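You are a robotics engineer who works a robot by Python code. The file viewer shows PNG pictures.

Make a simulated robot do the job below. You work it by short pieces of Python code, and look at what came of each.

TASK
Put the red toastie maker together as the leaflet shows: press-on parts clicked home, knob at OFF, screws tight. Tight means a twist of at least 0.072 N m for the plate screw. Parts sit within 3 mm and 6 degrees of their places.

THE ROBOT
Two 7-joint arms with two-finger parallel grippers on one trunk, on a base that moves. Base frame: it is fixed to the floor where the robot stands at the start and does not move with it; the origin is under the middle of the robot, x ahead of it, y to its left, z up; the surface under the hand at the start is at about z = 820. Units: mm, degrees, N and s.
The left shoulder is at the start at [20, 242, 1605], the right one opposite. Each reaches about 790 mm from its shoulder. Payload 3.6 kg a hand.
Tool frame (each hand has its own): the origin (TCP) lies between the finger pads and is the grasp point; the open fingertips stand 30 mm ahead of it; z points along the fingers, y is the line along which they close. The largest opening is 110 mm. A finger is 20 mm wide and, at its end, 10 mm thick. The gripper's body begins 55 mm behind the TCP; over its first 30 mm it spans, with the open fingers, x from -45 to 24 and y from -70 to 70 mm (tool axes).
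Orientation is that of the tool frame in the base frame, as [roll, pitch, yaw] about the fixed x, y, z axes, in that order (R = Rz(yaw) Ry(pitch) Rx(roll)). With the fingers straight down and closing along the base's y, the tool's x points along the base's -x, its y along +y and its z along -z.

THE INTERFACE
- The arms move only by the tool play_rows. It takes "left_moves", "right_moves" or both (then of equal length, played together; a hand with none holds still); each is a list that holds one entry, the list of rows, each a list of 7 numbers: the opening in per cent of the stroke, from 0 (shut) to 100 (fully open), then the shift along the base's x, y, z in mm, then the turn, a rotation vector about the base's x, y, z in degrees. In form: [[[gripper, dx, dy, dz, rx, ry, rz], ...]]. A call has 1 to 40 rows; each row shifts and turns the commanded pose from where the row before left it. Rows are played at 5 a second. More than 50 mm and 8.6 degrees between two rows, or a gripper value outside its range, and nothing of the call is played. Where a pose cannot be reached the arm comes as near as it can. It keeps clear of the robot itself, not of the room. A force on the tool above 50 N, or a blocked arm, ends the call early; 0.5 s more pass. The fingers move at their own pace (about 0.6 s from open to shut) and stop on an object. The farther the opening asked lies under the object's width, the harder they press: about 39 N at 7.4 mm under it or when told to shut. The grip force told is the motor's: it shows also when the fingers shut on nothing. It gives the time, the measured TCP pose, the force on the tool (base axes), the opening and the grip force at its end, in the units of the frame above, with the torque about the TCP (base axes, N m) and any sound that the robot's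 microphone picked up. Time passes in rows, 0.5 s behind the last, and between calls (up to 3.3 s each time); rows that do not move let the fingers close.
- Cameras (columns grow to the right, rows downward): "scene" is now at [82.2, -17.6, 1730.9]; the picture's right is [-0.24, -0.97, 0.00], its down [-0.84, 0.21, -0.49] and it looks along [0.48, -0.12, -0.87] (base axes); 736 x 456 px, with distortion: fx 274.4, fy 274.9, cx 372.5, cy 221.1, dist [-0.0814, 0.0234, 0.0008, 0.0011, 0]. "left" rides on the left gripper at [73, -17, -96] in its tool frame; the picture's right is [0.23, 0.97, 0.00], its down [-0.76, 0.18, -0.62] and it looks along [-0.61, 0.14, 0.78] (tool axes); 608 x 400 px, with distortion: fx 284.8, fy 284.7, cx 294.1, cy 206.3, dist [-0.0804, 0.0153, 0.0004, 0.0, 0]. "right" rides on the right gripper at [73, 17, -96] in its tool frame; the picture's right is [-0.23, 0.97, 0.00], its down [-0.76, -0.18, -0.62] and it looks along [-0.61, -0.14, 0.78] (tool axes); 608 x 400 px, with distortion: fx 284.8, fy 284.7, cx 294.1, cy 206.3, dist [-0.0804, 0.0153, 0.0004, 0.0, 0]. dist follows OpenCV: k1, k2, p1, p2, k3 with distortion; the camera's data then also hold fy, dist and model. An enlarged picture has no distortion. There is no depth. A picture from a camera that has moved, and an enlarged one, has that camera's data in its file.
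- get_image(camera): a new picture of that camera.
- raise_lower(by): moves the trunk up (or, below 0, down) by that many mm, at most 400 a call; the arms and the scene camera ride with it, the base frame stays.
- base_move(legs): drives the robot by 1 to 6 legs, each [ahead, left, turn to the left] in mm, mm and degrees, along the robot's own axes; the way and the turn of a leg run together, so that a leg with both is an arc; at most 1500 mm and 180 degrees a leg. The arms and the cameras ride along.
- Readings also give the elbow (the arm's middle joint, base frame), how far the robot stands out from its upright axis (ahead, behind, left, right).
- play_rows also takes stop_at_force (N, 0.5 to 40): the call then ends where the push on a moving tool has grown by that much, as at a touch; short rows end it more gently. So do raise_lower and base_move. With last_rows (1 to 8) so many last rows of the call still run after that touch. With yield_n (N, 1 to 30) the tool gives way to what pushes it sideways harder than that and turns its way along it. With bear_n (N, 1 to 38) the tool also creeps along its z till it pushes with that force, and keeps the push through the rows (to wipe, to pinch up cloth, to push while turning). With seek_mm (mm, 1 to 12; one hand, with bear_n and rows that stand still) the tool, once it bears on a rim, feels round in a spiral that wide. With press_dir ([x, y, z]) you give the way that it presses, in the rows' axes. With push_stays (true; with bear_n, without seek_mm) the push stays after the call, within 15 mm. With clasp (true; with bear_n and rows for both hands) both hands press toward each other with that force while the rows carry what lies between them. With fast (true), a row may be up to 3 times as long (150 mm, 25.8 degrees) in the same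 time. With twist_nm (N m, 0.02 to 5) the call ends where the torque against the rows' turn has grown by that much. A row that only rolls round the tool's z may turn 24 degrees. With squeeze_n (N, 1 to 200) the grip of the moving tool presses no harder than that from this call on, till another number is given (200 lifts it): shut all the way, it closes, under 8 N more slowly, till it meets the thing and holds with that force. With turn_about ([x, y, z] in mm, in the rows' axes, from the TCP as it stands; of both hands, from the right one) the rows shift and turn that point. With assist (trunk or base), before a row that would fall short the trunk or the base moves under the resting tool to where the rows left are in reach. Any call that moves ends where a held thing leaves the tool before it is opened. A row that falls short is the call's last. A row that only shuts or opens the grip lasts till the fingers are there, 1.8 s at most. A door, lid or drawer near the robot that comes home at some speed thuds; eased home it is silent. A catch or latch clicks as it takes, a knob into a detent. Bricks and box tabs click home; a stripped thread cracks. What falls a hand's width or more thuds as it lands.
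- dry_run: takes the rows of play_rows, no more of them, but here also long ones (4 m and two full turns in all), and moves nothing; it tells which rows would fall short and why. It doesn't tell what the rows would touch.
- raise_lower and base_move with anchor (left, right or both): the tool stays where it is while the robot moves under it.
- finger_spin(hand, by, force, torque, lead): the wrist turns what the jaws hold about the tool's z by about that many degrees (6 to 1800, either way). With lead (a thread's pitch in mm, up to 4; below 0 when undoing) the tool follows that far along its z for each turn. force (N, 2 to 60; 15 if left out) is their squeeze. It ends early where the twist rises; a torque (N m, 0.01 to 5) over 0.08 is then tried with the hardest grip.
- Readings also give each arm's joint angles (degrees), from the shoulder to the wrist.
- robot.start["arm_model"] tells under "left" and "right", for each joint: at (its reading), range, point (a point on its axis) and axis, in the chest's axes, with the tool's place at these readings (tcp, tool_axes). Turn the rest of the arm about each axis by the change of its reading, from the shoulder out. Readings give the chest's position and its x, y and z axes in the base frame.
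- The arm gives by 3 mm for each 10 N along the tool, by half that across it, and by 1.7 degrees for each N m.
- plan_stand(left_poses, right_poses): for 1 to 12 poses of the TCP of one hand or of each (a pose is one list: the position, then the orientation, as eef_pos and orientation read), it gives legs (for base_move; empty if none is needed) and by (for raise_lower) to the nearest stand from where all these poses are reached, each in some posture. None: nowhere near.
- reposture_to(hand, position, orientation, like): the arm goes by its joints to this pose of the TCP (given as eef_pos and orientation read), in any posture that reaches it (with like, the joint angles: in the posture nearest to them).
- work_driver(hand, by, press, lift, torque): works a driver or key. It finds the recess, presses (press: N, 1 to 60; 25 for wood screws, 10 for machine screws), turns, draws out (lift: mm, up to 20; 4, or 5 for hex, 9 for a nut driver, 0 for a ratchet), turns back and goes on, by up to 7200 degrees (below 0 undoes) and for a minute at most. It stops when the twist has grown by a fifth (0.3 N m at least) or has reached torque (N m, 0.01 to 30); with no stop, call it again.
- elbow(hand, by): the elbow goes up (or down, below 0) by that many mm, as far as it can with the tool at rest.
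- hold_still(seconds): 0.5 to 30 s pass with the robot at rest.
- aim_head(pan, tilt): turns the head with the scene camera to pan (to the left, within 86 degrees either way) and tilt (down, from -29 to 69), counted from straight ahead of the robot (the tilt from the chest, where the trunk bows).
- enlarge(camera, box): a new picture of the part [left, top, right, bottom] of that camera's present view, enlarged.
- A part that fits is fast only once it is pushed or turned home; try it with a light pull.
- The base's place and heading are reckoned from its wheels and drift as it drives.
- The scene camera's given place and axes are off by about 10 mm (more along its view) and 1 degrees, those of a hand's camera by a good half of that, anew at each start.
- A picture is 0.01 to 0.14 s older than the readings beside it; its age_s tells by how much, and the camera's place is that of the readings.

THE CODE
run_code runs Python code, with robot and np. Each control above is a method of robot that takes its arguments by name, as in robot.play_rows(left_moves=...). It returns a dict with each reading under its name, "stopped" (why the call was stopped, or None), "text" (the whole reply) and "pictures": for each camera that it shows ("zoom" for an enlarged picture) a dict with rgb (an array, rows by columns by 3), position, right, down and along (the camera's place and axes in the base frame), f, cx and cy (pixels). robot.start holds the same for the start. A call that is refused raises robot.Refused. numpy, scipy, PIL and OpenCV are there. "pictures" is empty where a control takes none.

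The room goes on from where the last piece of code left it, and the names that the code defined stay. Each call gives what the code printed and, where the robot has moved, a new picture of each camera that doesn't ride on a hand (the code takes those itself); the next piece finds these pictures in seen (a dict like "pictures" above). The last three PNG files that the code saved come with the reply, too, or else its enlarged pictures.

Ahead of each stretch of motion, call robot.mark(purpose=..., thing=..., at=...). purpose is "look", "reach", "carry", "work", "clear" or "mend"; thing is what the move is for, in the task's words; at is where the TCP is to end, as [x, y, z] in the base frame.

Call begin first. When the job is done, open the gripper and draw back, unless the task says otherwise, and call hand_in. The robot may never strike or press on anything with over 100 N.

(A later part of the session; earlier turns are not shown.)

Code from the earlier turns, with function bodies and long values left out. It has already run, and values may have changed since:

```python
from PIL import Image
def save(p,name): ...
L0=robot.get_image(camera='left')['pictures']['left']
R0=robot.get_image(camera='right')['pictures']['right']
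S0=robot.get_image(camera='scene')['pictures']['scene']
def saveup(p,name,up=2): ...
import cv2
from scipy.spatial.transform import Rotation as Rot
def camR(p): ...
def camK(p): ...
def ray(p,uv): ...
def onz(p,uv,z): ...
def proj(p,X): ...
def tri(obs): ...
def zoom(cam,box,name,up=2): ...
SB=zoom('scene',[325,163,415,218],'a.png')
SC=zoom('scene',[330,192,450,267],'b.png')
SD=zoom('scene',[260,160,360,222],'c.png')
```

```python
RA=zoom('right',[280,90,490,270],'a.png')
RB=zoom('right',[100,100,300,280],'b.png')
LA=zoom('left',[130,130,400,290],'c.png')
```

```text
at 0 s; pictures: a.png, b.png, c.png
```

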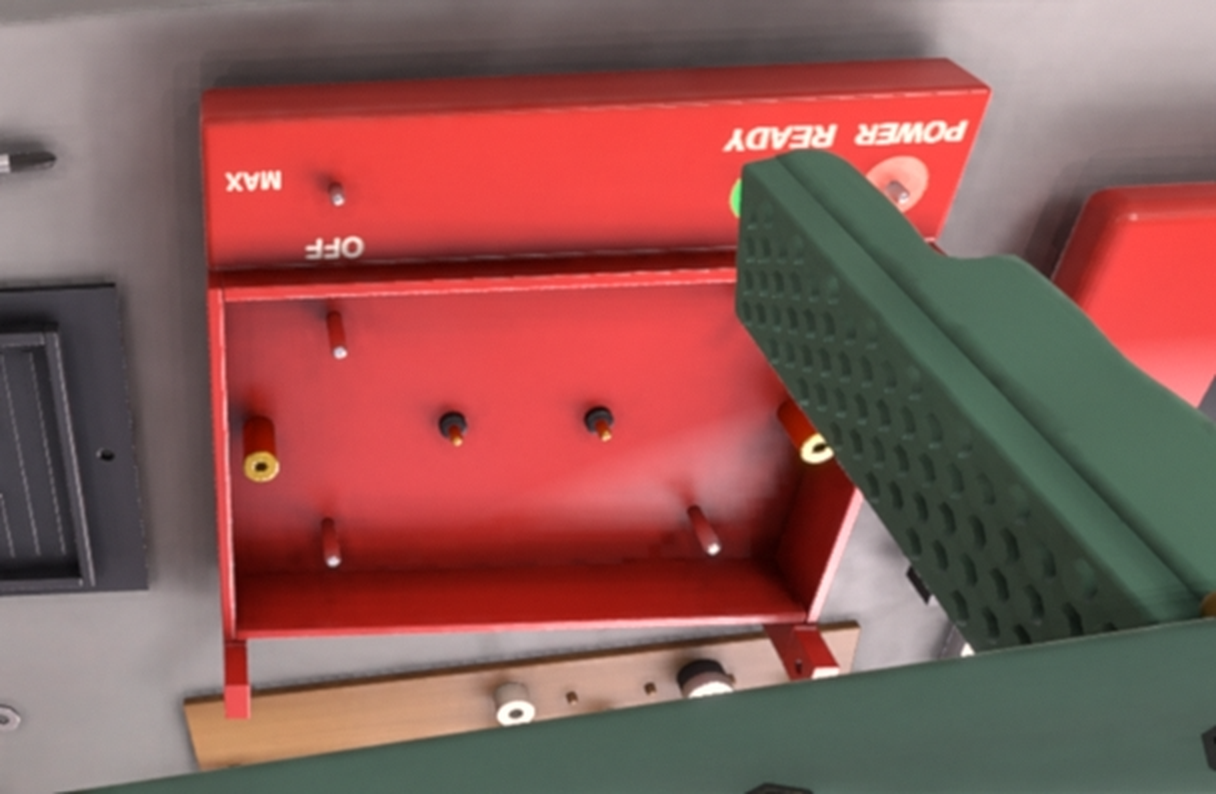

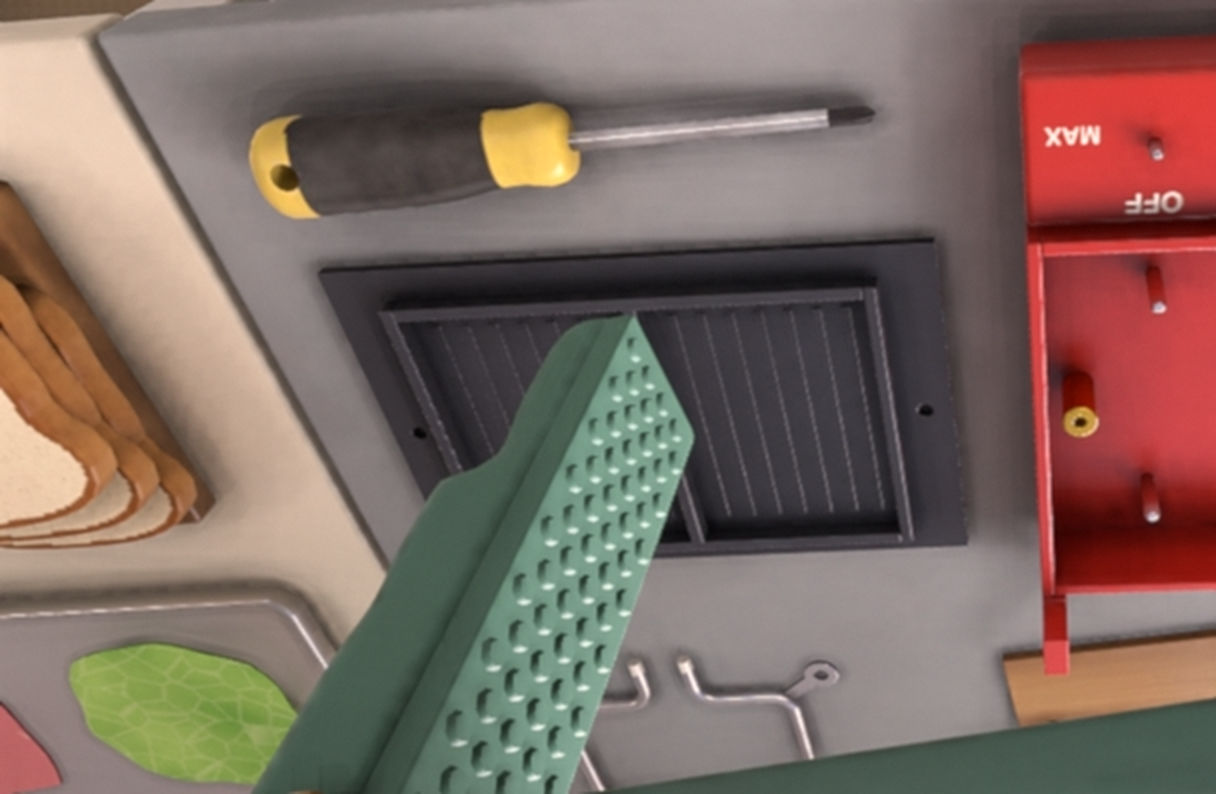

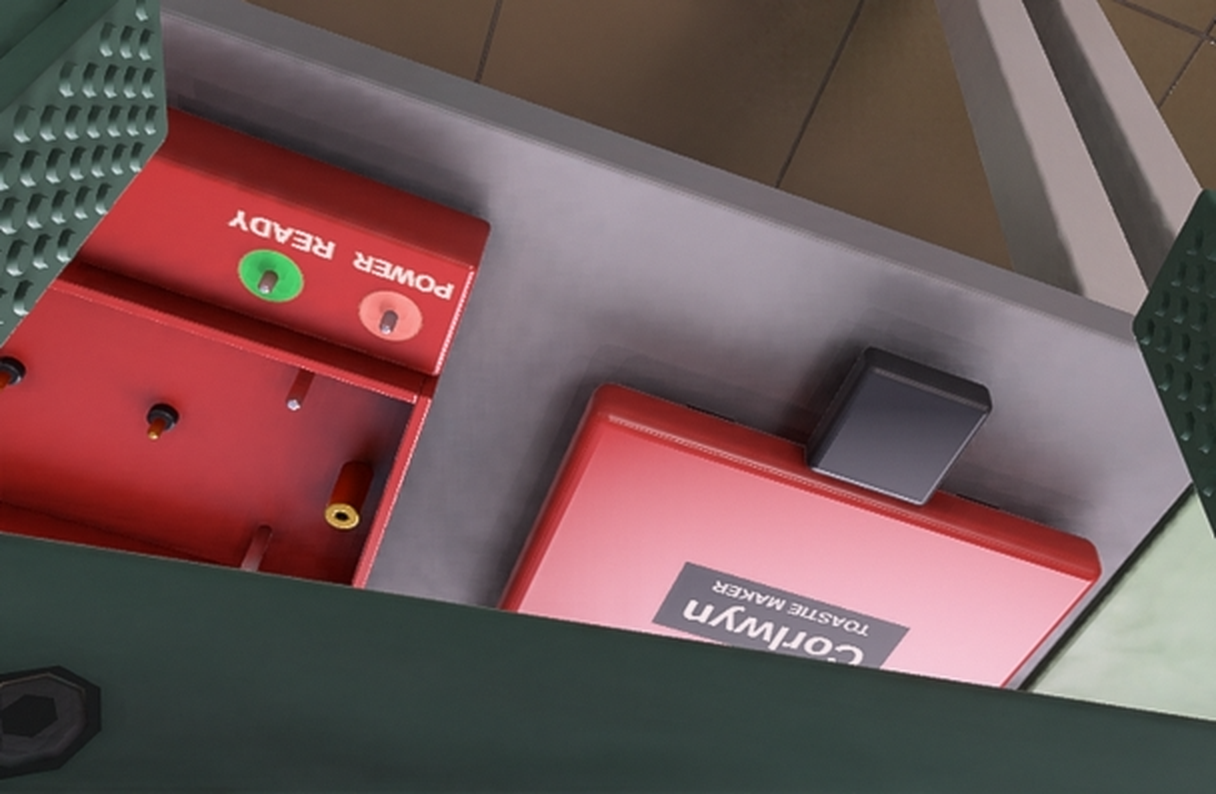

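```python
def U(x,y,up=2): return ((x+0.5)/up-0.5,(y+0.5)/up-0.5)
feat={
'postFL':[(SC,U(319,550)),(LA,U(293,404))],
'postBL':[(SC,U(315,270)),(RA,U(712,548))],
'postBR':[(SC,U(803,248)),(RA,U(333,561))],
'bossL':[(SC,U(223,410)),(RA,U(816,447)),(LA,U(341,516))],
'pinL':[(SC,U(475,417)),(RA,U(606,436)),(LA,U(153,435))],
'pinR':[(SC,U(659,408)),(RA,U(458,441))],
'power':[(SC,U(239,709)),(RA,U(903,198)),(LA,U(386,328))],
'ready':[(SC,U(381,703)),(LA,U(264,289))],
'white4':[(SB,U(745,475)),(RA,U(515,711))],
'boardFR':[(SB,U(1371,475)),(RA,U(185,703))],
'drivertip':[(SC,U(1167,745)),(RA,U(56,159))],
'plateFL':[(SC,U(1089,598)),(RA,U(115,286))],
'plateBL':[(SC,U(1026,184)),(RA,U(148,588))],
}
for k,o in feat.items():
    X,e=tri(o); print(k,X,np.array(e))
```

```text
postFL [510.08 -58.79 866.82] [2.4 2.4]
postBL [590.41 -77.58 884.35] [0.97 0.97]
postBR [ 546.33 -211.7   909.96] [4.46 4.46]
bossL [559.53 -40.13 871.61] [2.76 2.23 2.34]
pinL [ 544.3  -110.3   862.64] [5.34 3.66 3.68]
pinR [ 513.38 -162.62  898.08] [1.21 1.21]
power [463.03 -26.62 879.75] [3.68 4.8  2.16]
ready [454.71 -65.24 877.02] [2.61 2.61]
white4 [ 682.17 -153.19  868.92] [5.01 5.01]
boardFR [ 649.94 -293.3   865.05] [8.89 8.89]
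drivertip [ 333.83 -225.62 1048.13] [6.15 6.15]
plateFL [ 385.04 -233.29 1000.57] [0.49 0.49]
plateBL [ 566.95 -285.8   883.69] [7.89 7.89]
at 0 s; pictures: none, as the robot has not moved
```

```python
for z in (820,840):
  print('z',z)
  for k,o in {'baseFLbot':[(SC,U(175,860)),(RA,U(946,60)),(LA,U(488,222))],'baseFRbot':[(SC,U(1004,823)),(RA,U(205,91))],
   'boardFR':feat['boardFR'],'plateFL':feat['plateFL'],'plateBL':feat['plateBL'],'drivertip':feat['drivertip'],
   'postFLbot':[(SC,U(324,589))],'postBLbot':[(SC,U(319,312)),(RA,U(696,513))],'postBRbot':[(SC,U(800,290)),(RA,U(329,524))],
   'pinLbot':[(SC,U(476,438)),(RA,U(598,420)),(LA,U(163,417))],'pinRbot':[(SC,U(659,429)),(RA,U(453,425))],
   'knob':[(SD,U(341,182))],'reflholes':[(SD,U(324,372)),(SD,U(853,335)),(SD,U(294,654)),(SD,U(846,613)),(SD,U(479,498)),(SD,U(681,484))],
   'tableedge':[(S0,U(520,555)),(S0,U(995,522)),(S0,U(550,283)),(S0,U(912,258))],
   'leaflet':[(S0,U(595,344)),(S0,U(791,331))],
   'board':[(SB,U(80,305)),(SB,U(124,665)),(SB,U(1371,482))],
   }.items():
    print(k,[onz(p,uv,z)[:2].round(1).tolist() for p,uv in o])
```

```text
z 820
baseFLbot [[443.6, -1.6], [456.1, 12.3], [453.2, -3.1]]
baseFRbot [[397.2, -239.6], [411.8, -221.2]]
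boardFR [[683.2, -317.4], [692.4, -296.4]]
plateFL [[460.5, -287.0], [472.9, -268.9]]
plateBL [[607.0, -314.7], [617.4, -294.8]]
drivertip [[409.2, -294.1], [422.7, -275.4]]
postFLbot [[518.6, -61.9]]
postBLbot [[614.5, -80.8], [628.8, -61.8]]
postBRbot [[585.9, -232.0], [599.8, -211.7]]
pinLbot [[558.3, -118.9], [572.1, -100.3], [573.0, -119.6]]
pinRbot [[547.8, -175.1], [561.5, -155.9]]
knob [[912.2, 178.1]]
reflholes [[842.8, 188.3], [820.0, 39.1], [747.5, 203.7], [724.9, 54.5], [788.0, 149.3], [779.3, 93.6]]
tableedge [[460.3, 293.4], [320.1, -535.8], [1109.3, 201.7], [985.2, -650.6]]
leaflet [[897.9, 115.9], [831.1, -302.2]]
board [[812.7, -12.4], [701.2, -4.9], [681.2, -316.7]]
z 840
baseFLbot [[435.7, -1.9], [447.2, 1.9], [440.3, -1.3]]
baseFRbot [[390.3, -234.7], [405.2, -219.7]]
boardFR [[670.0, -310.8], [671.4, -291.0]]
plateFL [[452.2, -281.1], [463.1, -265.0]]
plateBL [[595.5, -308.1], [600.2, -289.5]]
drivertip [[402.0, -288.0], [415.4, -271.1]]
postFLbot [[509.0, -61.0]]
postBLbot [[602.8, -79.4], [611.0, -68.4]]
postBRbot [[574.8, -227.2], [583.6, -210.6]]
pinLbot [[547.8, -116.6], [557.2, -104.9], [553.8, -111.6]]
pinRbot [[537.6, -171.7], [547.2, -157.7]]
knob [[894.0, 173.8]]
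reflholes [[826.1, 183.8], [803.8, 37.9], [732.8, 198.8], [710.8, 52.9], [772.5, 145.7], [764.0, 91.1]]
tableedge [[452.0, 286.6], [314.9, -524.4], [1086.8, 196.8], [965.4, -636.7]]
leaflet [[879.9, 112.9], [814.6, -296.0]]
board [[796.6, -12.5], [687.6, -5.2], [668.0, -310.2]]
at 0 s; pictures: none, as the robot has not moved
```

```python
o=[180,0,169.5]
LP=[[905,178,860]+o,[790,-50,860]+o,[770,30,860]+o,[465,-35,880]+o,[440,-180,880]+o,[490,150,860]+o,[560,-110,870]+o,[790,-50,960]+o]
RP=[[750,-220,890]+o,[740,-290,890]+o,[690,-400,860]+o,[520,-390,860]+o,[400,-430,860]+o,[600,-70,870]+o,[520,-240,1030]+o,[560,-40,1030]+o]
r=robot.plan_stand(left_poses=LP,right_poses=RP); print(r['text'])
r=robot.plan_stand(left_poses=LP[1:],right_poses=RP); print(r['text'])
r=robot.plan_stand(left_poses=LP[:1]); print(r['text'])
r=robot.plan_stand(left_poses=LP[3:5]); print(r['text'])
```

```text
legs: None
by: None
legs: None
by: None
legs: [[225.0, 0.0, 0.0], [0.0, 0.0, -30.0]]
by: -500.0
legs: [[75.0, -150.0, 0.0]]
by: -300.0
at 0 s; pictures: scene
```

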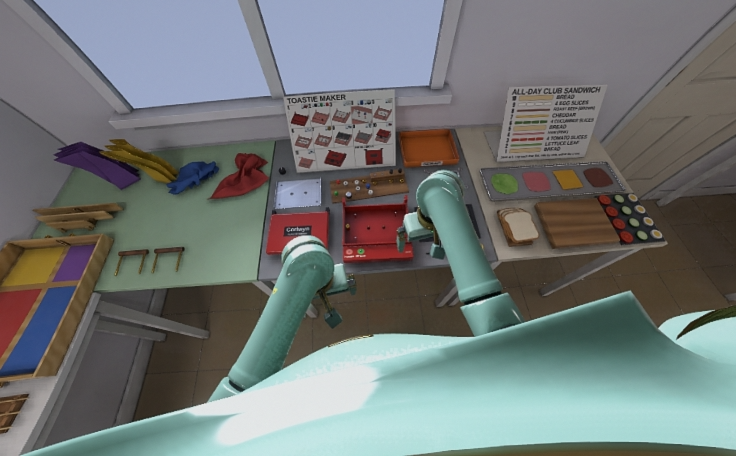

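```python
AM=robot.start['arm_model']
def fk(hand,q,allp=False):
    m=AM[hand];R=np.eye(3);t=np.zeros(3);pts=[];axs=[]
    for i in range(7):
        a=np.array(m['axis'][i]);a=a/np.linalg.norm(a);p=np.array(m['point'][i])
        pts.append(R@p+t);axs.append(R@a)
        Ri=Rot.from_rotvec(a*np.radians(q[i]-m['at'][i])).as_matrix()
        t=R@(p-Ri@p)+t;R=R@Ri
    P=R@np.array(m['tcp'])+t;Rt=R@np.array(m['tool_axes']).T
    return (P,Rt,np.array(pts),np.array(axs)) if allp else (P,Rt)
def ik(hand,P,Rt,q0=None,it=80,margin=3):
    m=AM[hand];rg=np.array(m['range']);q=np.array(m['at'] if q0 is None else q0,float)
    for k in range(it):
        p,R,pts,axs=fk(hand,q,True)
        e=np.r_[P-p,200*Rot.from_matrix(Rt@R.T).as_rotvec()]
        if np.linalg.norm(e)<0.3: break
        J=np.vstack([np.cross(axs,p-pts).T,200*axs.T])
        free=np.ones(7,bool)
        for _ in range(3):
            Jf=J*free; dq=np.degrees(Jf.T@np.linalg.solve(Jf@Jf.T+100*np.eye(6),e))
            s=min(1,15/max(1e-9,np.abs(dq).max()));dq*=s
            bad=((q+dq<rg[:,0]+margin)&(dq<0))|((q+dq>rg[:,1]-margin)&(dq>0))
            if not (bad&free).any(): break
            free&=~bad
        q=np.clip(q+dq,rg[:,0]+margin,rg[:,1]-margin)
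    return q,np.linalg.norm(e)
def Rm(o): return Rot.from_euler('xyz',o,degrees=True).as_matrix()
def eul(R): return Rot.from_matrix(R).as_euler('xyz',degrees=True)
# reach map for down-pointing tool in chest frame
for dz in (-250,-300,-350,-400):
  print('dz',dz)
  for y in (400,300,150,0,-100,-200):
    print(y,''.join('#' if ik('left',np.array([x,y,dz]),Rm([180,0,180]))[1]<1 else '.' for x in range(150,700,25)))
for P in ([905,178,860],[790,-50,860],[790,-50,960],[440,-180,880]):
    print(P,robot.plan_stand(left_poses=[P+o])['text'].replace('\n',' '))
```

```text
dz -250
400 .........#########....
300 ..............#####...
150 ................###...
0 ..............###.....
-100 ......#########.......
-200 ......................
dz -300
400 ..################....
300 ............#######...
150 ..............#####...
0 .............####.....
-100 ....##########........
-200 ......................
dz -350
400 ##################....
300 ...##.############....
150 ...........#######....
0 .........#######......
-100 ...###########........
-200 ......................
dz -400
400 #################.....
300 .#################....
150 ##################....
0 ################......
-100 #############.........
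-200 ......................
[905, 178, 860] legs: [[225.0, 0.0, 0.0], [0.0, 0.0, -30.0]] by: -500.0
[790, -50, 860] legs: [[300.0, -150.0, 0.0]] by: -400.0
[790, -50, 960] legs: [[300.0, -75.0, 0.0]] by: -400.0
[440, -180, 880] legs: [[75.0, -150.0, 0.0]] by: -300.0
at 0 s; pictures: scene
```

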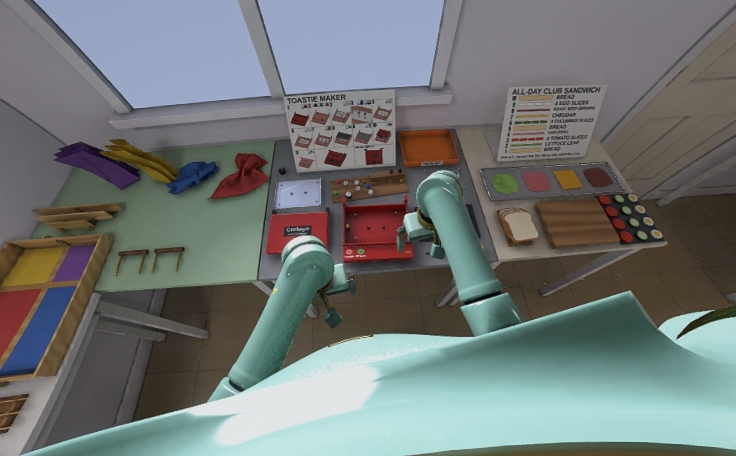

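```python
for z in (1150,860,700,500):
  for x in (520,560,600,680,760):
    print(z,x,robot.plan_stand(left_poses=[[x,240,z,180,0,180]])['text'].replace('\n',' '))
r=robot.dry_run(left_moves=[[[100,400,150,-240,0,0,0]]]);print(r['text'])
r=robot.dry_run(left_moves=[[[100,300,190,-240,0,0,0]]]);print(r['text'])
print(onz(L0,(300,1),0),onz(L0,(300,1),300))
```

```text
1150 520 legs: [[75.0, 0.0, 0.0]] by: -100.0
1150 560 legs: [[150.0, 0.0, 0.0]] by: 0.0
1150 600 legs: [[150.0, 0.0, 0.0]] by: -100.0
1150 680 legs: [[225.0, 0.0, 0.0]] by: -100.0
1150 760 legs: [[225.0, 0.0, 0.0], [0.0, 0.0, -15.0]] by: -100.0
860 520 legs: [] by: -400.0
860 560 legs: [] by: -500.0
860 600 legs: [[75.0, 0.0, 0.0]] by: -400.0
860 680 legs: [[75.0, 0.0, 0.0]] by: -600.0
860 760 legs: [[150.0, 0.0, 0.0]] by: -600.0
700 520 legs: [] by: -500.0
700 560 legs: [] by: -600.0
700 600 legs: [] by: -600.0
700 680 legs: [[75.0, 0.0, 0.0]] by: -600.0
700 760 legs: [[150.0, 0.0, 0.0]] by: -600.0
500 520 legs: [] by: -600.0
500 560 legs: [] by: -700.0
500 600 legs: [] by: -700.0
500 680 legs: [[75.0, 0.0, 0.0]] by: -700.0
500 760 legs: [[75.0, 0.0, 0.0], [0.0, 0.0, -15.0]] by: -700.0
left hand would fall short: row 1 (row 1: the arm is stretched; short by 290.0 mm and 0.0 degrees; the last pose is in reach with the trunk moved by -550.0 mm; with assist the robot looks for a place from which the rows are in reach)
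left hand would fall short: row 1 (row 1: the arm is stretched; short by 215.0 mm and 0.0 degrees; the last pose is in reach with the trunk moved by -400.0 mm; with assist the robot looks for a place from which the rows are in reach)
[236.02  59.8    0.  ] [228.98  52.87 300.  ]
at 0 s; pictures: scene
```

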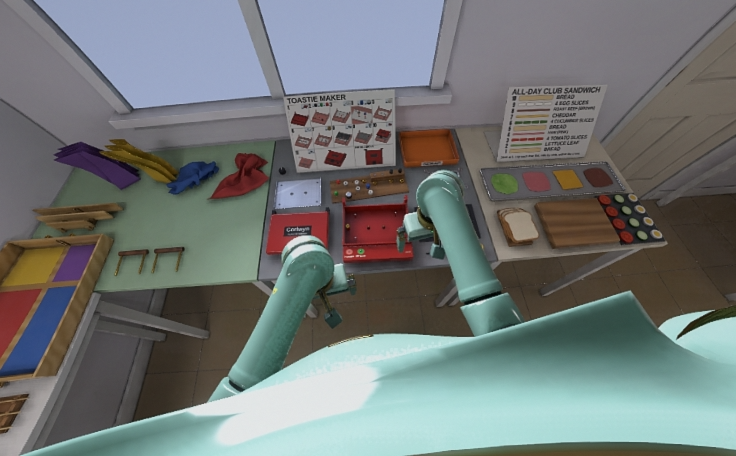

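```python
import re
for z in (864,960):
  for x in (540,580,600,620,640,660,680,700,720,740,780,820):
    t=robot.dry_run(left_moves=[[[100,x-279.8,240-49.6,z-1104.1,0,0,0]]])['text']
    print(z,x,t[t.find('degrees;')+8:t.find('with assist')])
```

```text
864 540  the last pose is in reach with the trunk moved by -300.0 mm; 
864 580  the last pose is in reach with the trunk moved by -400.0 mm; 
864 600  the last pose is in reach with the trunk moved by -400.0 mm; 
864 620  the last pose is in reach with the trunk moved by -450.0 mm; 
864 640  the last pose is in reach with the trunk moved by -500.0 mm; 
864 660  the last pose is in reach with the trunk moved by -500.0 mm; 
864 680  the last pose is in reach with the trunk moved by -550.0 mm; 
864 700  the last pose is in reach with the trunk moved by -600.0 mm; 
864 720  the last pose is in reach with the trunk moved by -550.0 mm; 
864 740  the last pose is in reach with the trunk moved by -600.0 mm; 
864 780  no clear posture reaches the last pose from here; it does with the base 300.0 mm ahead and 0.0 to the left and the trunk moved by -300.0; 
864 820  no clear posture reaches the last pose from here; it does with the base 300.0 mm ahead and 0.0 to the left and the trunk moved by -300.0; 
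960 540  the last pose is in reach with the trunk moved by -250.0 mm; 
960 580  the last pose is in reach with the trunk moved by -300.0 mm; 
960 600  the last pose is in reach with the trunk moved by -350.0 mm; 
960 620  the last pose is in reach with the trunk moved by -400.0 mm; 
960 640  the last pose is in reach with the trunk moved by -450.0 mm; 
960 660  the last pose is in reach with the trunk moved by -400.0 mm; 
960 680  the last pose is in reach with the trunk moved by -450.0 mm; 
960 700  the last pose is in reach with the trunk moved by -500.0 mm; 
960 720  the last pose is in reach with the trunk moved by -600.0 mm; 
960 740  the last pose is in reach with the trunk moved by -700.0 mm; 
960 780  no clear posture reaches the last pose from here; it does with the base 200.0 mm ahead and 0.0 to the left and the trunk moved by -300.0; 
960 820  no clear posture reaches the last pose from here; it does with the base 300.0 mm ahead and 0.0 to the left and the trunk moved by -300.0;
at 0 s; pictures: scene
```

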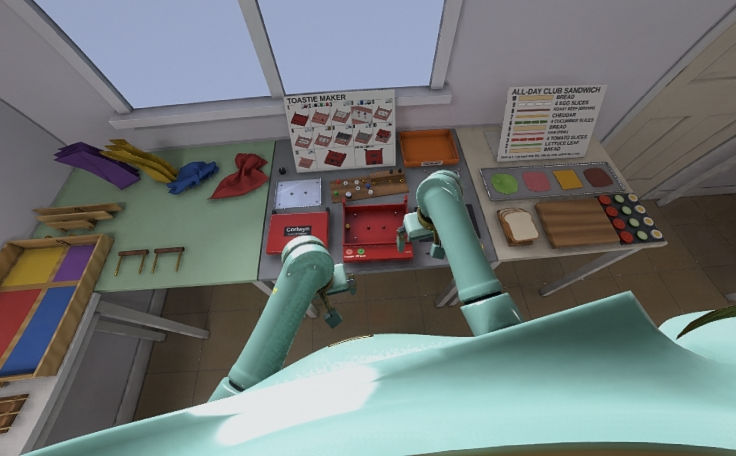

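```python
import time
def tiltR(yaw=0,tilt=0,side=0):
    # fingers down, closing along local y; tilt>0: fingers point ahead; side>0: fingers point to the left
    return Rot.from_euler('z',yaw,degrees=True).as_matrix()@Rot.from_euler('x',side,degrees=True).as_matrix()@Rot.from_euler('y',-tilt,degrees=True).as_matrix()@Rm([180,0,180])
seeds=[[0,-2,-34,95,38,-118,74],[20,60,-60,100,60,-110,60],[40,80,-80,100,0,-100,0],[40,70,-60,90,150,110,-60],[30,30,-30,70,38,-118,40]]
def ikm(hand,P,R):
    best=(None,1e9)
    for s in seeds:
        q,e=ik(hand,np.array(P,float),R,s,it=40)
        if e<1: return q,e
        if e<best[1]: best=(q,e)
    return best
t0=time.time()
for tilt in (0,20):
 for dz in (-250,-320,-400):
  print('tilt',tilt,'dz',dz)
  for y in (380,240,100,0,-100):
    print('%5d'%y,''.join('#' if ikm('left',[x,y,dz],tiltR(0,tilt))[1]<1 else '.' for x in range(200,720,40)))
print(time.time()-t0)
print(ikm('left',[280,100,-320],tiltR()),ikm('left',[280,100,-320],tiltR(0,20)),ikm('left',[280,-75,-320],tiltR()))
```

```text
tilt 0 dz -250
  380 .##########..
  240 ..#########..
  100 .##########..
    0 ##########...
 -100 ########.....
tilt 0 dz -320
  380 ##########...
  240 ..#########..
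  100 ##########...
    0 #########....
 -100 ########.....
tilt 0 dz -400
  380 ##########...
  240 ##########...
  100 ##########...
    0 #########....
 -100 #######......
tilt 20 dz -250
  380 ...#########.
  240 ....#########
  100 ...#########.
    0 .##########..
 -100 ##########...
tilt 20 dz -320
  380 ..##########.
  240 ...#########.
  100 ..##########.
    0 ###########..
 -100 #########....
tilt 20 dz -400
  380 ###########..
  240 .###########.
  100 ###########..
    0 ##########...
 -100 ########.....
28.19197678565979
(array([  39.63,   28.8 ,  -65.09,  126.29,  107.37, -142.52,  136.33]), np.float64(0.018509439596778372)) (array([  -8.62,   -6.08,  -31.12,  135.98,   38.39, -146.62,   76.7 ]), np.float64(0.1530480817177631)) (array([  38.47,   -4.88,  -67.31,  100.2 ,  104.49, -155.99,  148.06]), np.float64(0.27318089223625086))
at 0 s; pictures: none, as the robot has not moved
```

```python
from scipy.spatial.transform import Slerp
ST=dict(robot.start); GR={'left':100.,'right':100.}
def upd(r,show=True,hands=('left','right')):
    global LAST
    LAST=r
    for k,v in r.items():
        if k not in('pictures','text'): ST[k]=v
    if show:
        extra=[l for l in r['text'].split('\n') if not re.match(r'(left_|right_|trunk travel|robot x|stands out|chest|head pan|clock)',l)]
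        print('t',r.get('clock'),'stopped:',r.get('stopped'),'|',' / '.join(extra))
        for h in hands:
            if h+'_eef_pos' in r: print(' ',h,np.array(r[h+'_eef_pos']),np.array(r[h+'_orientation']),'F',np.array(r[h+'_force']),'T',np.array(r[h+'_wrist_torque']),'w',r[h+'_gripper_width'],'g',r[h+'_grip_force'],'q',np.round(r[h+'_joint angles']))
    return r
def pos(h): return np.array(ST[h+'_eef_pos'],float)
def ori(h): return Rm(ST[h+'_orientation'])
def dense(h,wps,blend=40):
    # wps: list of (pos,R or None,grip or None); rounded corners
    P=[pos(h)];R=[ori(h)];G=[GR[h]]
    for w in wps:
        w=list(w)+[None]*(3-len(w))
        P.append(np.array(w[0],float));R.append(R[-1] if w[1] is None else w[1]);G.append(G[-1] if w[2] is None else w[2])
    seg=[max(np.linalg.norm(P[i+1]-P[i]),5.5*np.degrees(Rot.from_matrix(R[i+1]@R[i].T).magnitude()),1e-3) for i in range(len(P)-1)]
    s=np.r_[0,np.cumsum(seg)];P=np.array(P)
    sl=Slerp(s,Rot.from_matrix(np.array(R)))
    def lin(x): return np.array([np.interp(x,s,P[:,k]) for k in range(3)])
    def f(x):
        x=min(max(x,0),s[-1]);p=lin(x)
        for i in range(1,len(s)-1):
            b=min(blend,0.45*seg[i-1],0.45*seg[i])
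            if abs(x-s[i])<b:
                t=(x-s[i]+b)/(2*b);p=(1-t)**2*lin(s[i]-b)+2*t*(1-t)*P[i]+t*t*lin(s[i]+b)
        return p,sl(x).as_matrix(),float(np.interp(x,s,G))
    return f,s[-1]
def prof(n):
    k=max(1,min(3,n//3));v=np.array([min(1,(i+0.7)/(k+0.2),(n-i-0.5)/(k+0.7)) for i in range(n)]) if n>2 else np.ones(n)
    return np.cumsum(v)/v.sum()
def nrows(L,step):
    n=1
    while np.diff(np.r_[0,prof(n)]).max()*L>step: n+=1
    return n
def mkrows(h,f,L,n):
    p0,R0_=pos(h),ori(h);rows=[]
    for x in prof(n):
        p,R,g=f(x*L);rows.append([float(np.clip(g,0,100))]+(p-p0).tolist()+Rot.from_matrix(R@R0_.T).as_rotvec(degrees=True).tolist());p0,R0_=p,R
    return rows
def plan(left=None,right=None,step=40,blend=40):
    fs={h:dense(h,w,blend) for h,w in (('left',left),('right',right)) if w}
    n=max(nrows(L,step) for f,L in fs.values())
    return {h+'_moves':[mkrows(h,f,L,n)] for h,(f,L) in fs.items()}
def play(mv,show=True,**kw):
    r=robot.play_rows(**mv,**kw)
    for h in GR:
        if h+'_moves' in mv: GR[h]=mv[h+'_moves'][0][-1][0]
    return upd(r,show,[h for h in GR if h+'_moves' in mv])
def go(left=None,right=None,step=40,blend=40,check=True,**kw):
    mv=plan(left,right,step,blend)
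    if check:
        t=robot.dry_run(**mv)['text']
        if 'fall short' in t and not t.lower().startswith('no'): 
            print('DRY:',t); raise Exception('would fall short')
    return play(mv,**kw)
VIEWS=[]
def snap(cam,name=None,tag=''):
    r=robot.get_image(camera=cam);p=r['pictures'][cam];p['cam']=cam;p['tag']=tag
    if cam!='scene': p['P']=pos(cam);p['R']=ori(cam);p['w']=ST[cam+'_gripper_width']
    VIEWS.append(p)
    if name: saveup(p,name)
    return p
def tagv(p,cam):
    p['cam']=cam
    if cam!='scene': p['P']=pos(cam);p['R']=ori(cam);p['w']=ST[cam+'_gripper_width']
    return p
for p,c in ((L0,'left'),(LA,'left'),(R0,'right'),(RA,'right'),(RB,'right')): tagv(p,c)
_zoom=zoom
def zoom(cam,box,name,up=2): return tagv(_zoom(cam,box,name,up),cam)
# finger tips at full opening, for calibration
LF1=zoom('left',[110,95,200,175],'a.png');LF2=zoom('left',[360,150,450,230],'b.png')
RF1=zoom('right',[160,155,250,235],None);RF2=zoom('right',[395,110,485,190],None)
mv=plan(left=[([490,240,1100],tiltR(0,25),55)],right=[([470,-270,1100],tiltR(0,25),45)])
print(len(mv['left_moves'][0]),robot.dry_run(**mv)['text'])
```

```text
11 every row is in reach
at 0 s; pictures: scene, a.png, b.png
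```

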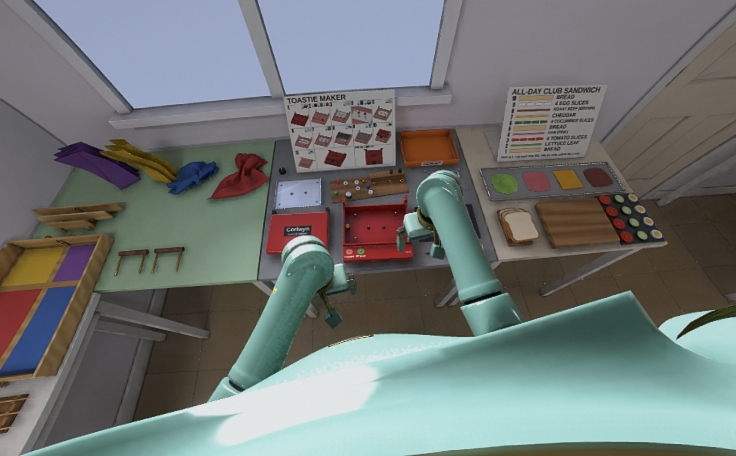

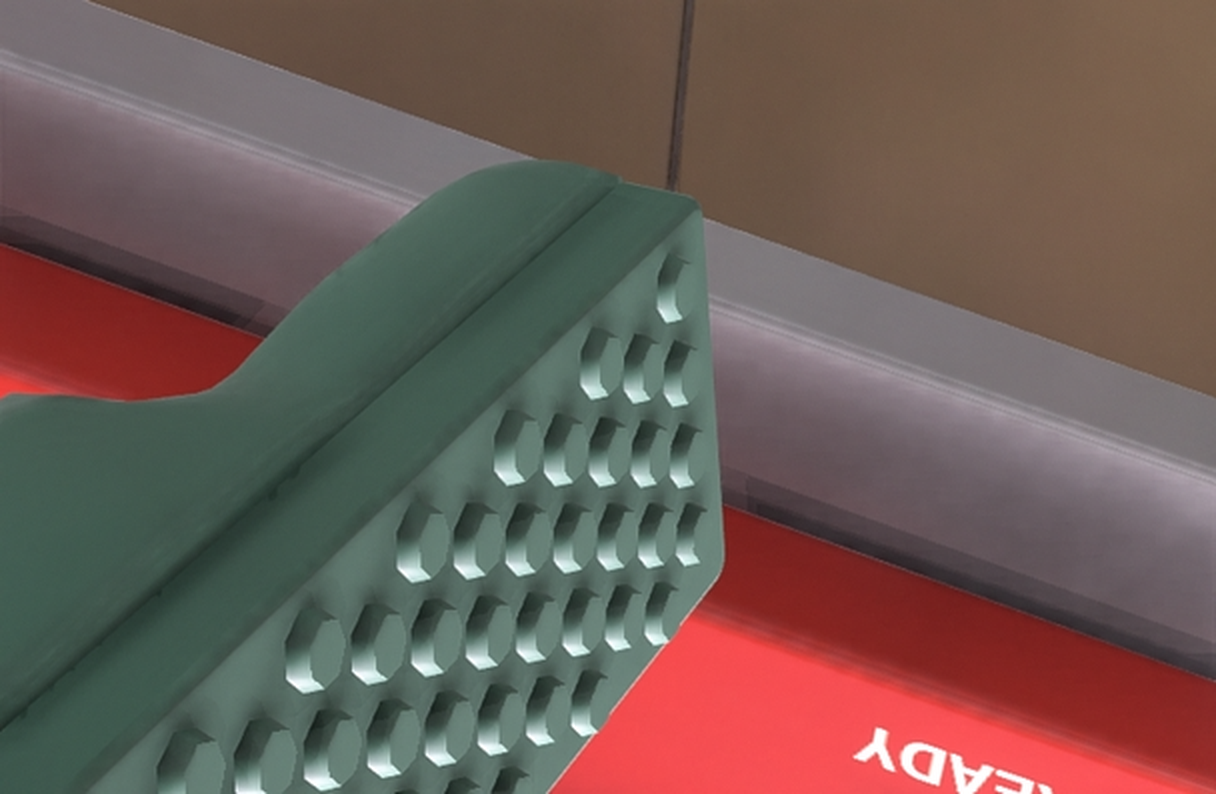

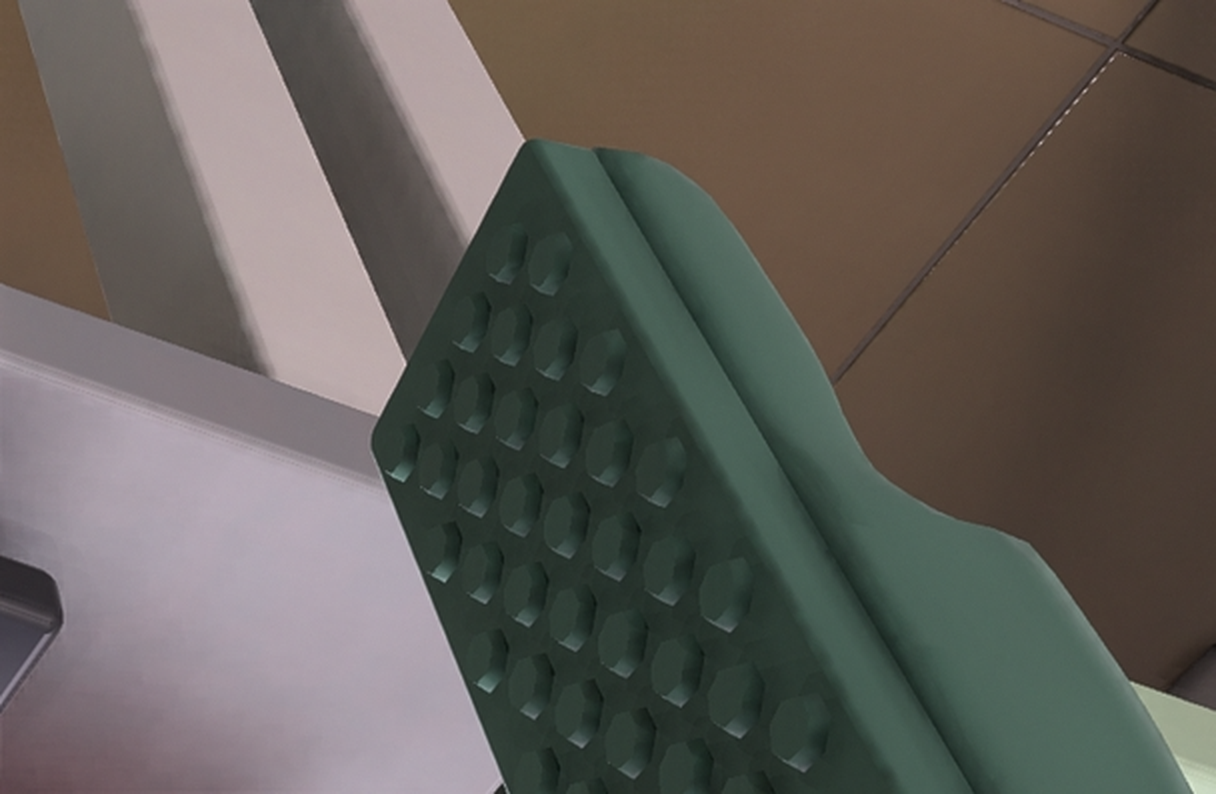

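```python
Image.fromarray(np.hstack([RF1['rgb'],RF2['rgb']]).astype(np.uint8)).resize((2432,794),Image.LANCZOS).save('c.png')
robot.mark(purpose='reach',thing='knob',at=[490,240,1100])
play(mv)
L1=snap('left','a.png');R1=snap('right','b.png')
```

```text
t 2.9 stopped: None | left joints allow a turn about the tool's z of: [280.0, -120.0] / right joints allow a turn about the tool's z of: [60.0, -290.0]
  left [ 492.3  239.2 1097.8] [-179.9   24.9  180. ] F [ 0.3  0.3 -0.7] T [-0.05  0.    0.03] w 61.0 g 0.0 q [ 19.  19. -30.  74.  35. -71.  44.]
  right [ 468.  -269.4 1101. ] [-179.9   24.7  180. ] F [-0.2  0.  -0.9] T [0.   0.   0.02] w 49.9 g 0.1 q [ 10.  10.  -7.  80.  30. -76.  27.]
at 3 s; pictures: scene, a.png, b.png
```

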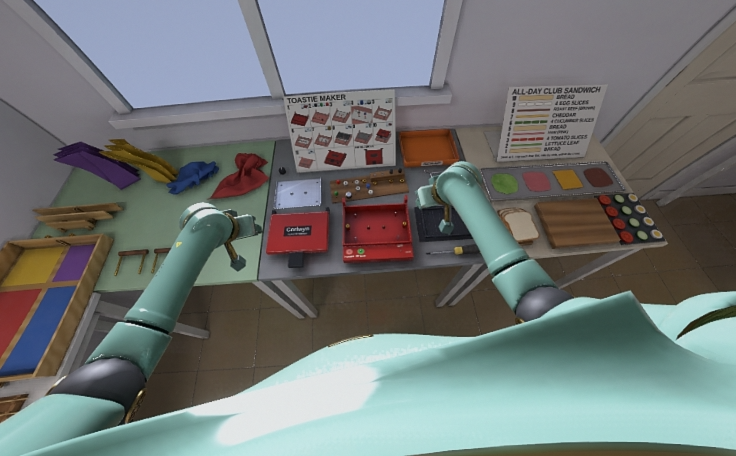

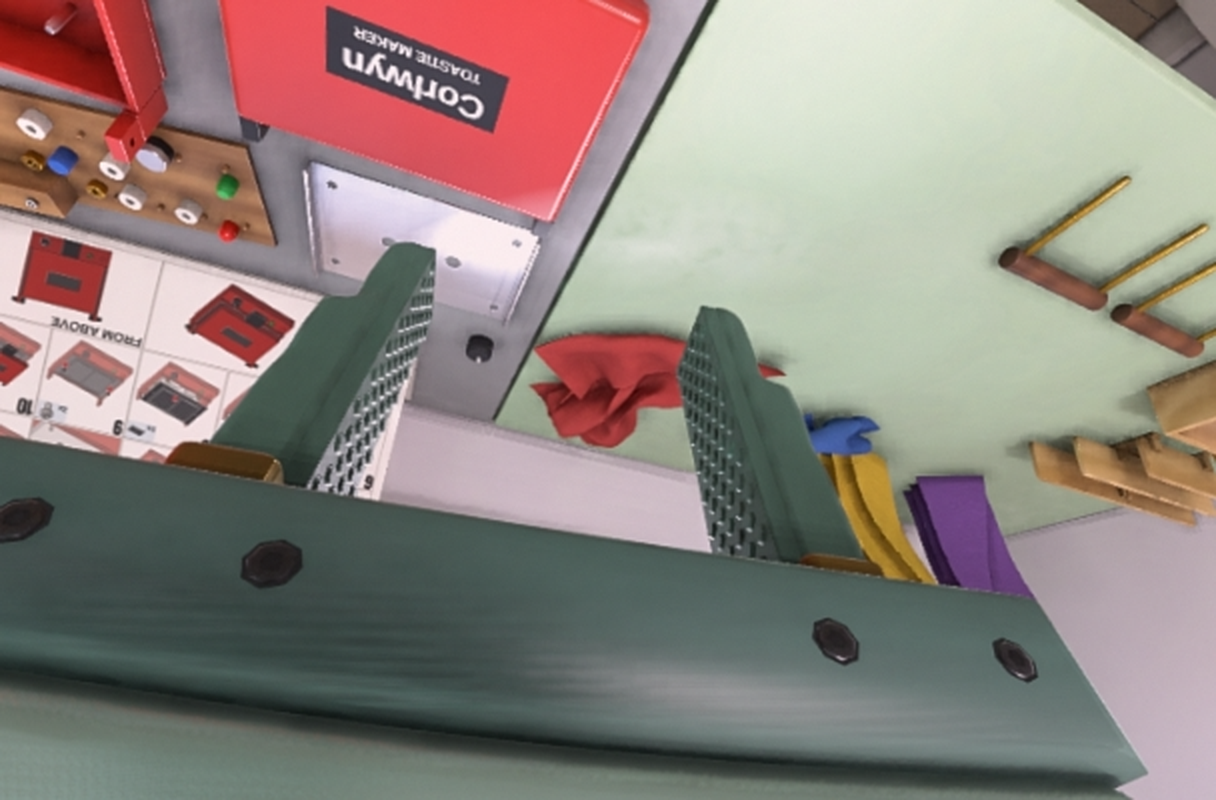

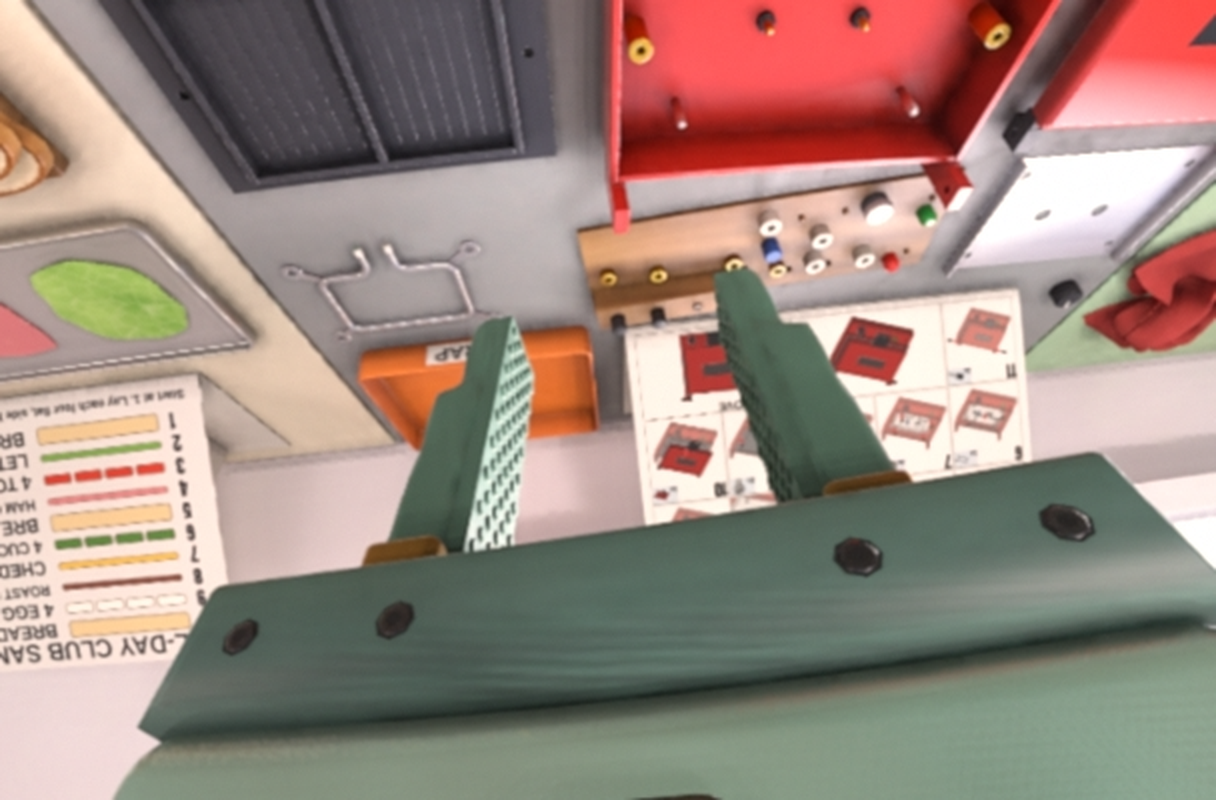

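```python
LB=zoom('left',[0,0,180,130],'a.png')
RC=zoom('right',[280,0,520,150],'b.png')
LC=zoom('left',[130,40,320,200],'c.png')
LF3=zoom('left',[170,105,260,175],None);LF4=zoom('left',[310,140,400,210],None)
RF3=zoom('right',[215,145,305,215],None);RF4=zoom('right',[330,115,420,185],None)
RD=zoom('right',[40,0,300,180],None)
SE=zoom('scene',[255,200,345,275],None);SF=zoom('scene',[405,195,495,270],None);SG=zoom('scene',[335,195,425,270],None)
```

```text
at 3 s; pictures: a.png, b.png, c.png
```

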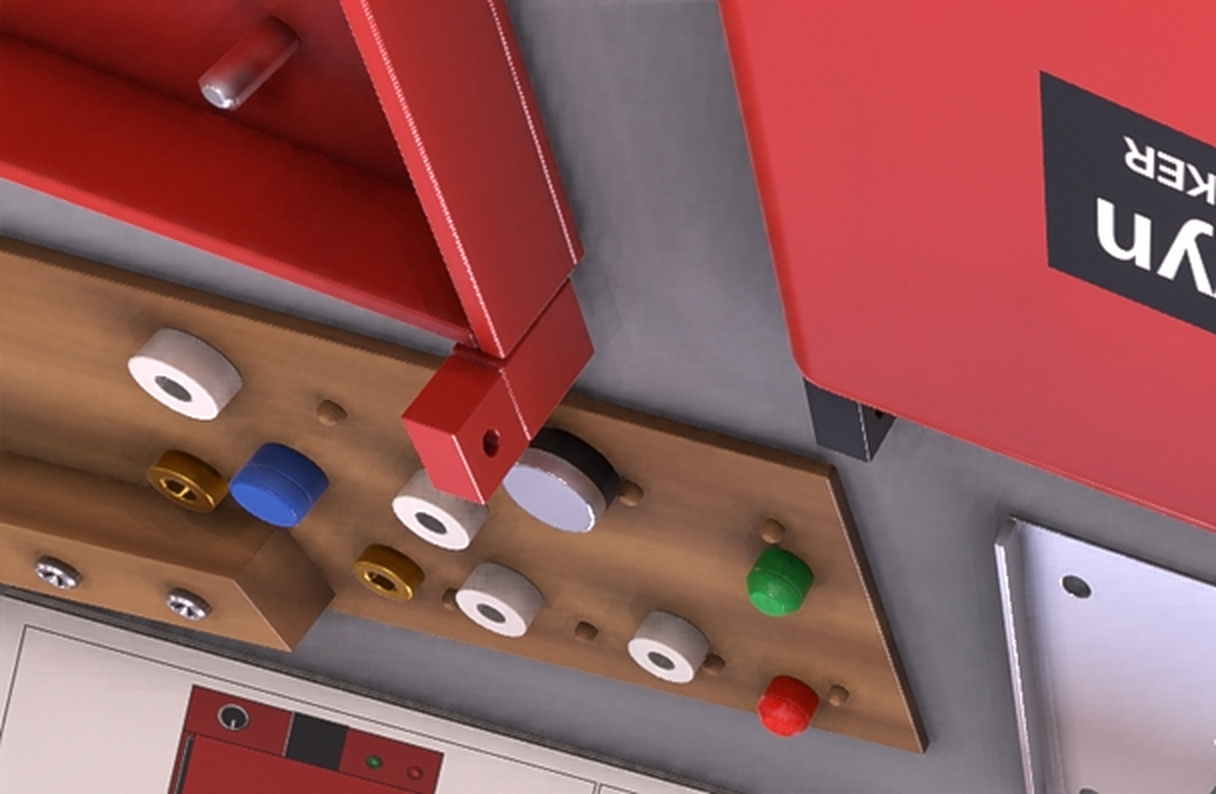

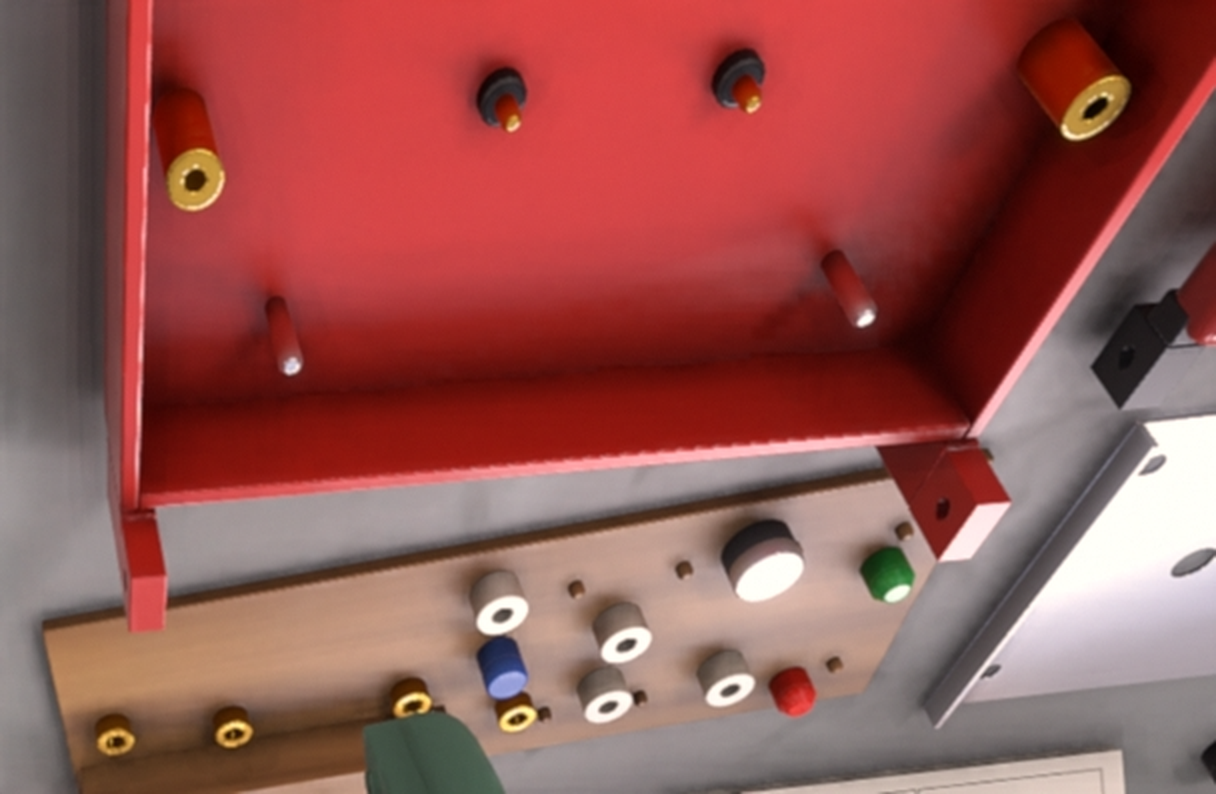

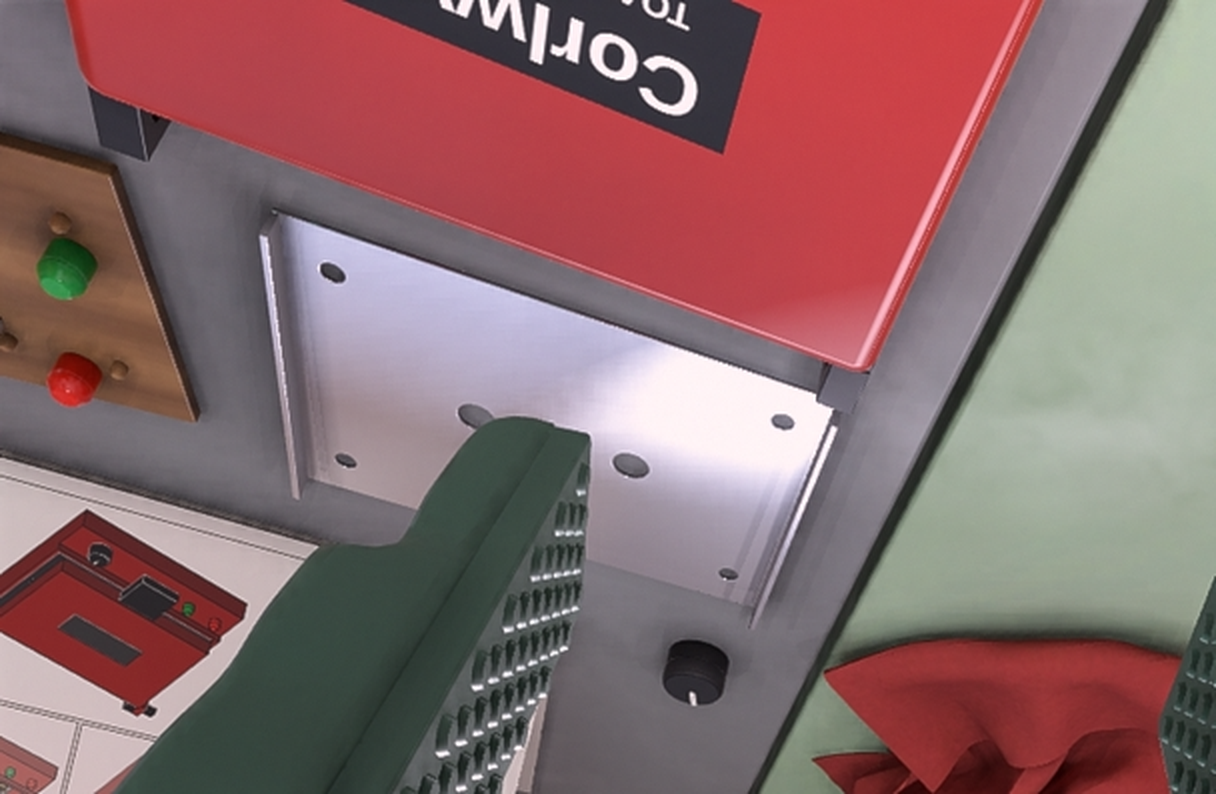

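```python
saveup(SE,'a.png');saveup(SF,'b.png')
def grid(ps,name,cols=2,up=1):
    ims=[np.asarray(p['rgb']).astype(np.uint8) for p in ps]
    H=max(i.shape[0] for i in ims);W=max(i.shape[1] for i in ims)
    rows=(len(ims)+cols-1)//cols;G=np.zeros((rows*H,cols*W,3),np.uint8)
    for k,i in enumerate(ims): G[k//cols*H:k//cols*H+i.shape[0],k%cols*W:k%cols*W+i.shape[1]]=i
    im=Image.fromarray(G);im.resize((im.width*up,im.height*up),Image.LANCZOS).save(name);print('cell',W,H)
grid([RF1,RF2,RF3,RF4,LF3,LF4],'c.png')
```

```text
cell 608 397
at 3 s; pictures: a.png, b.png, c.png
```

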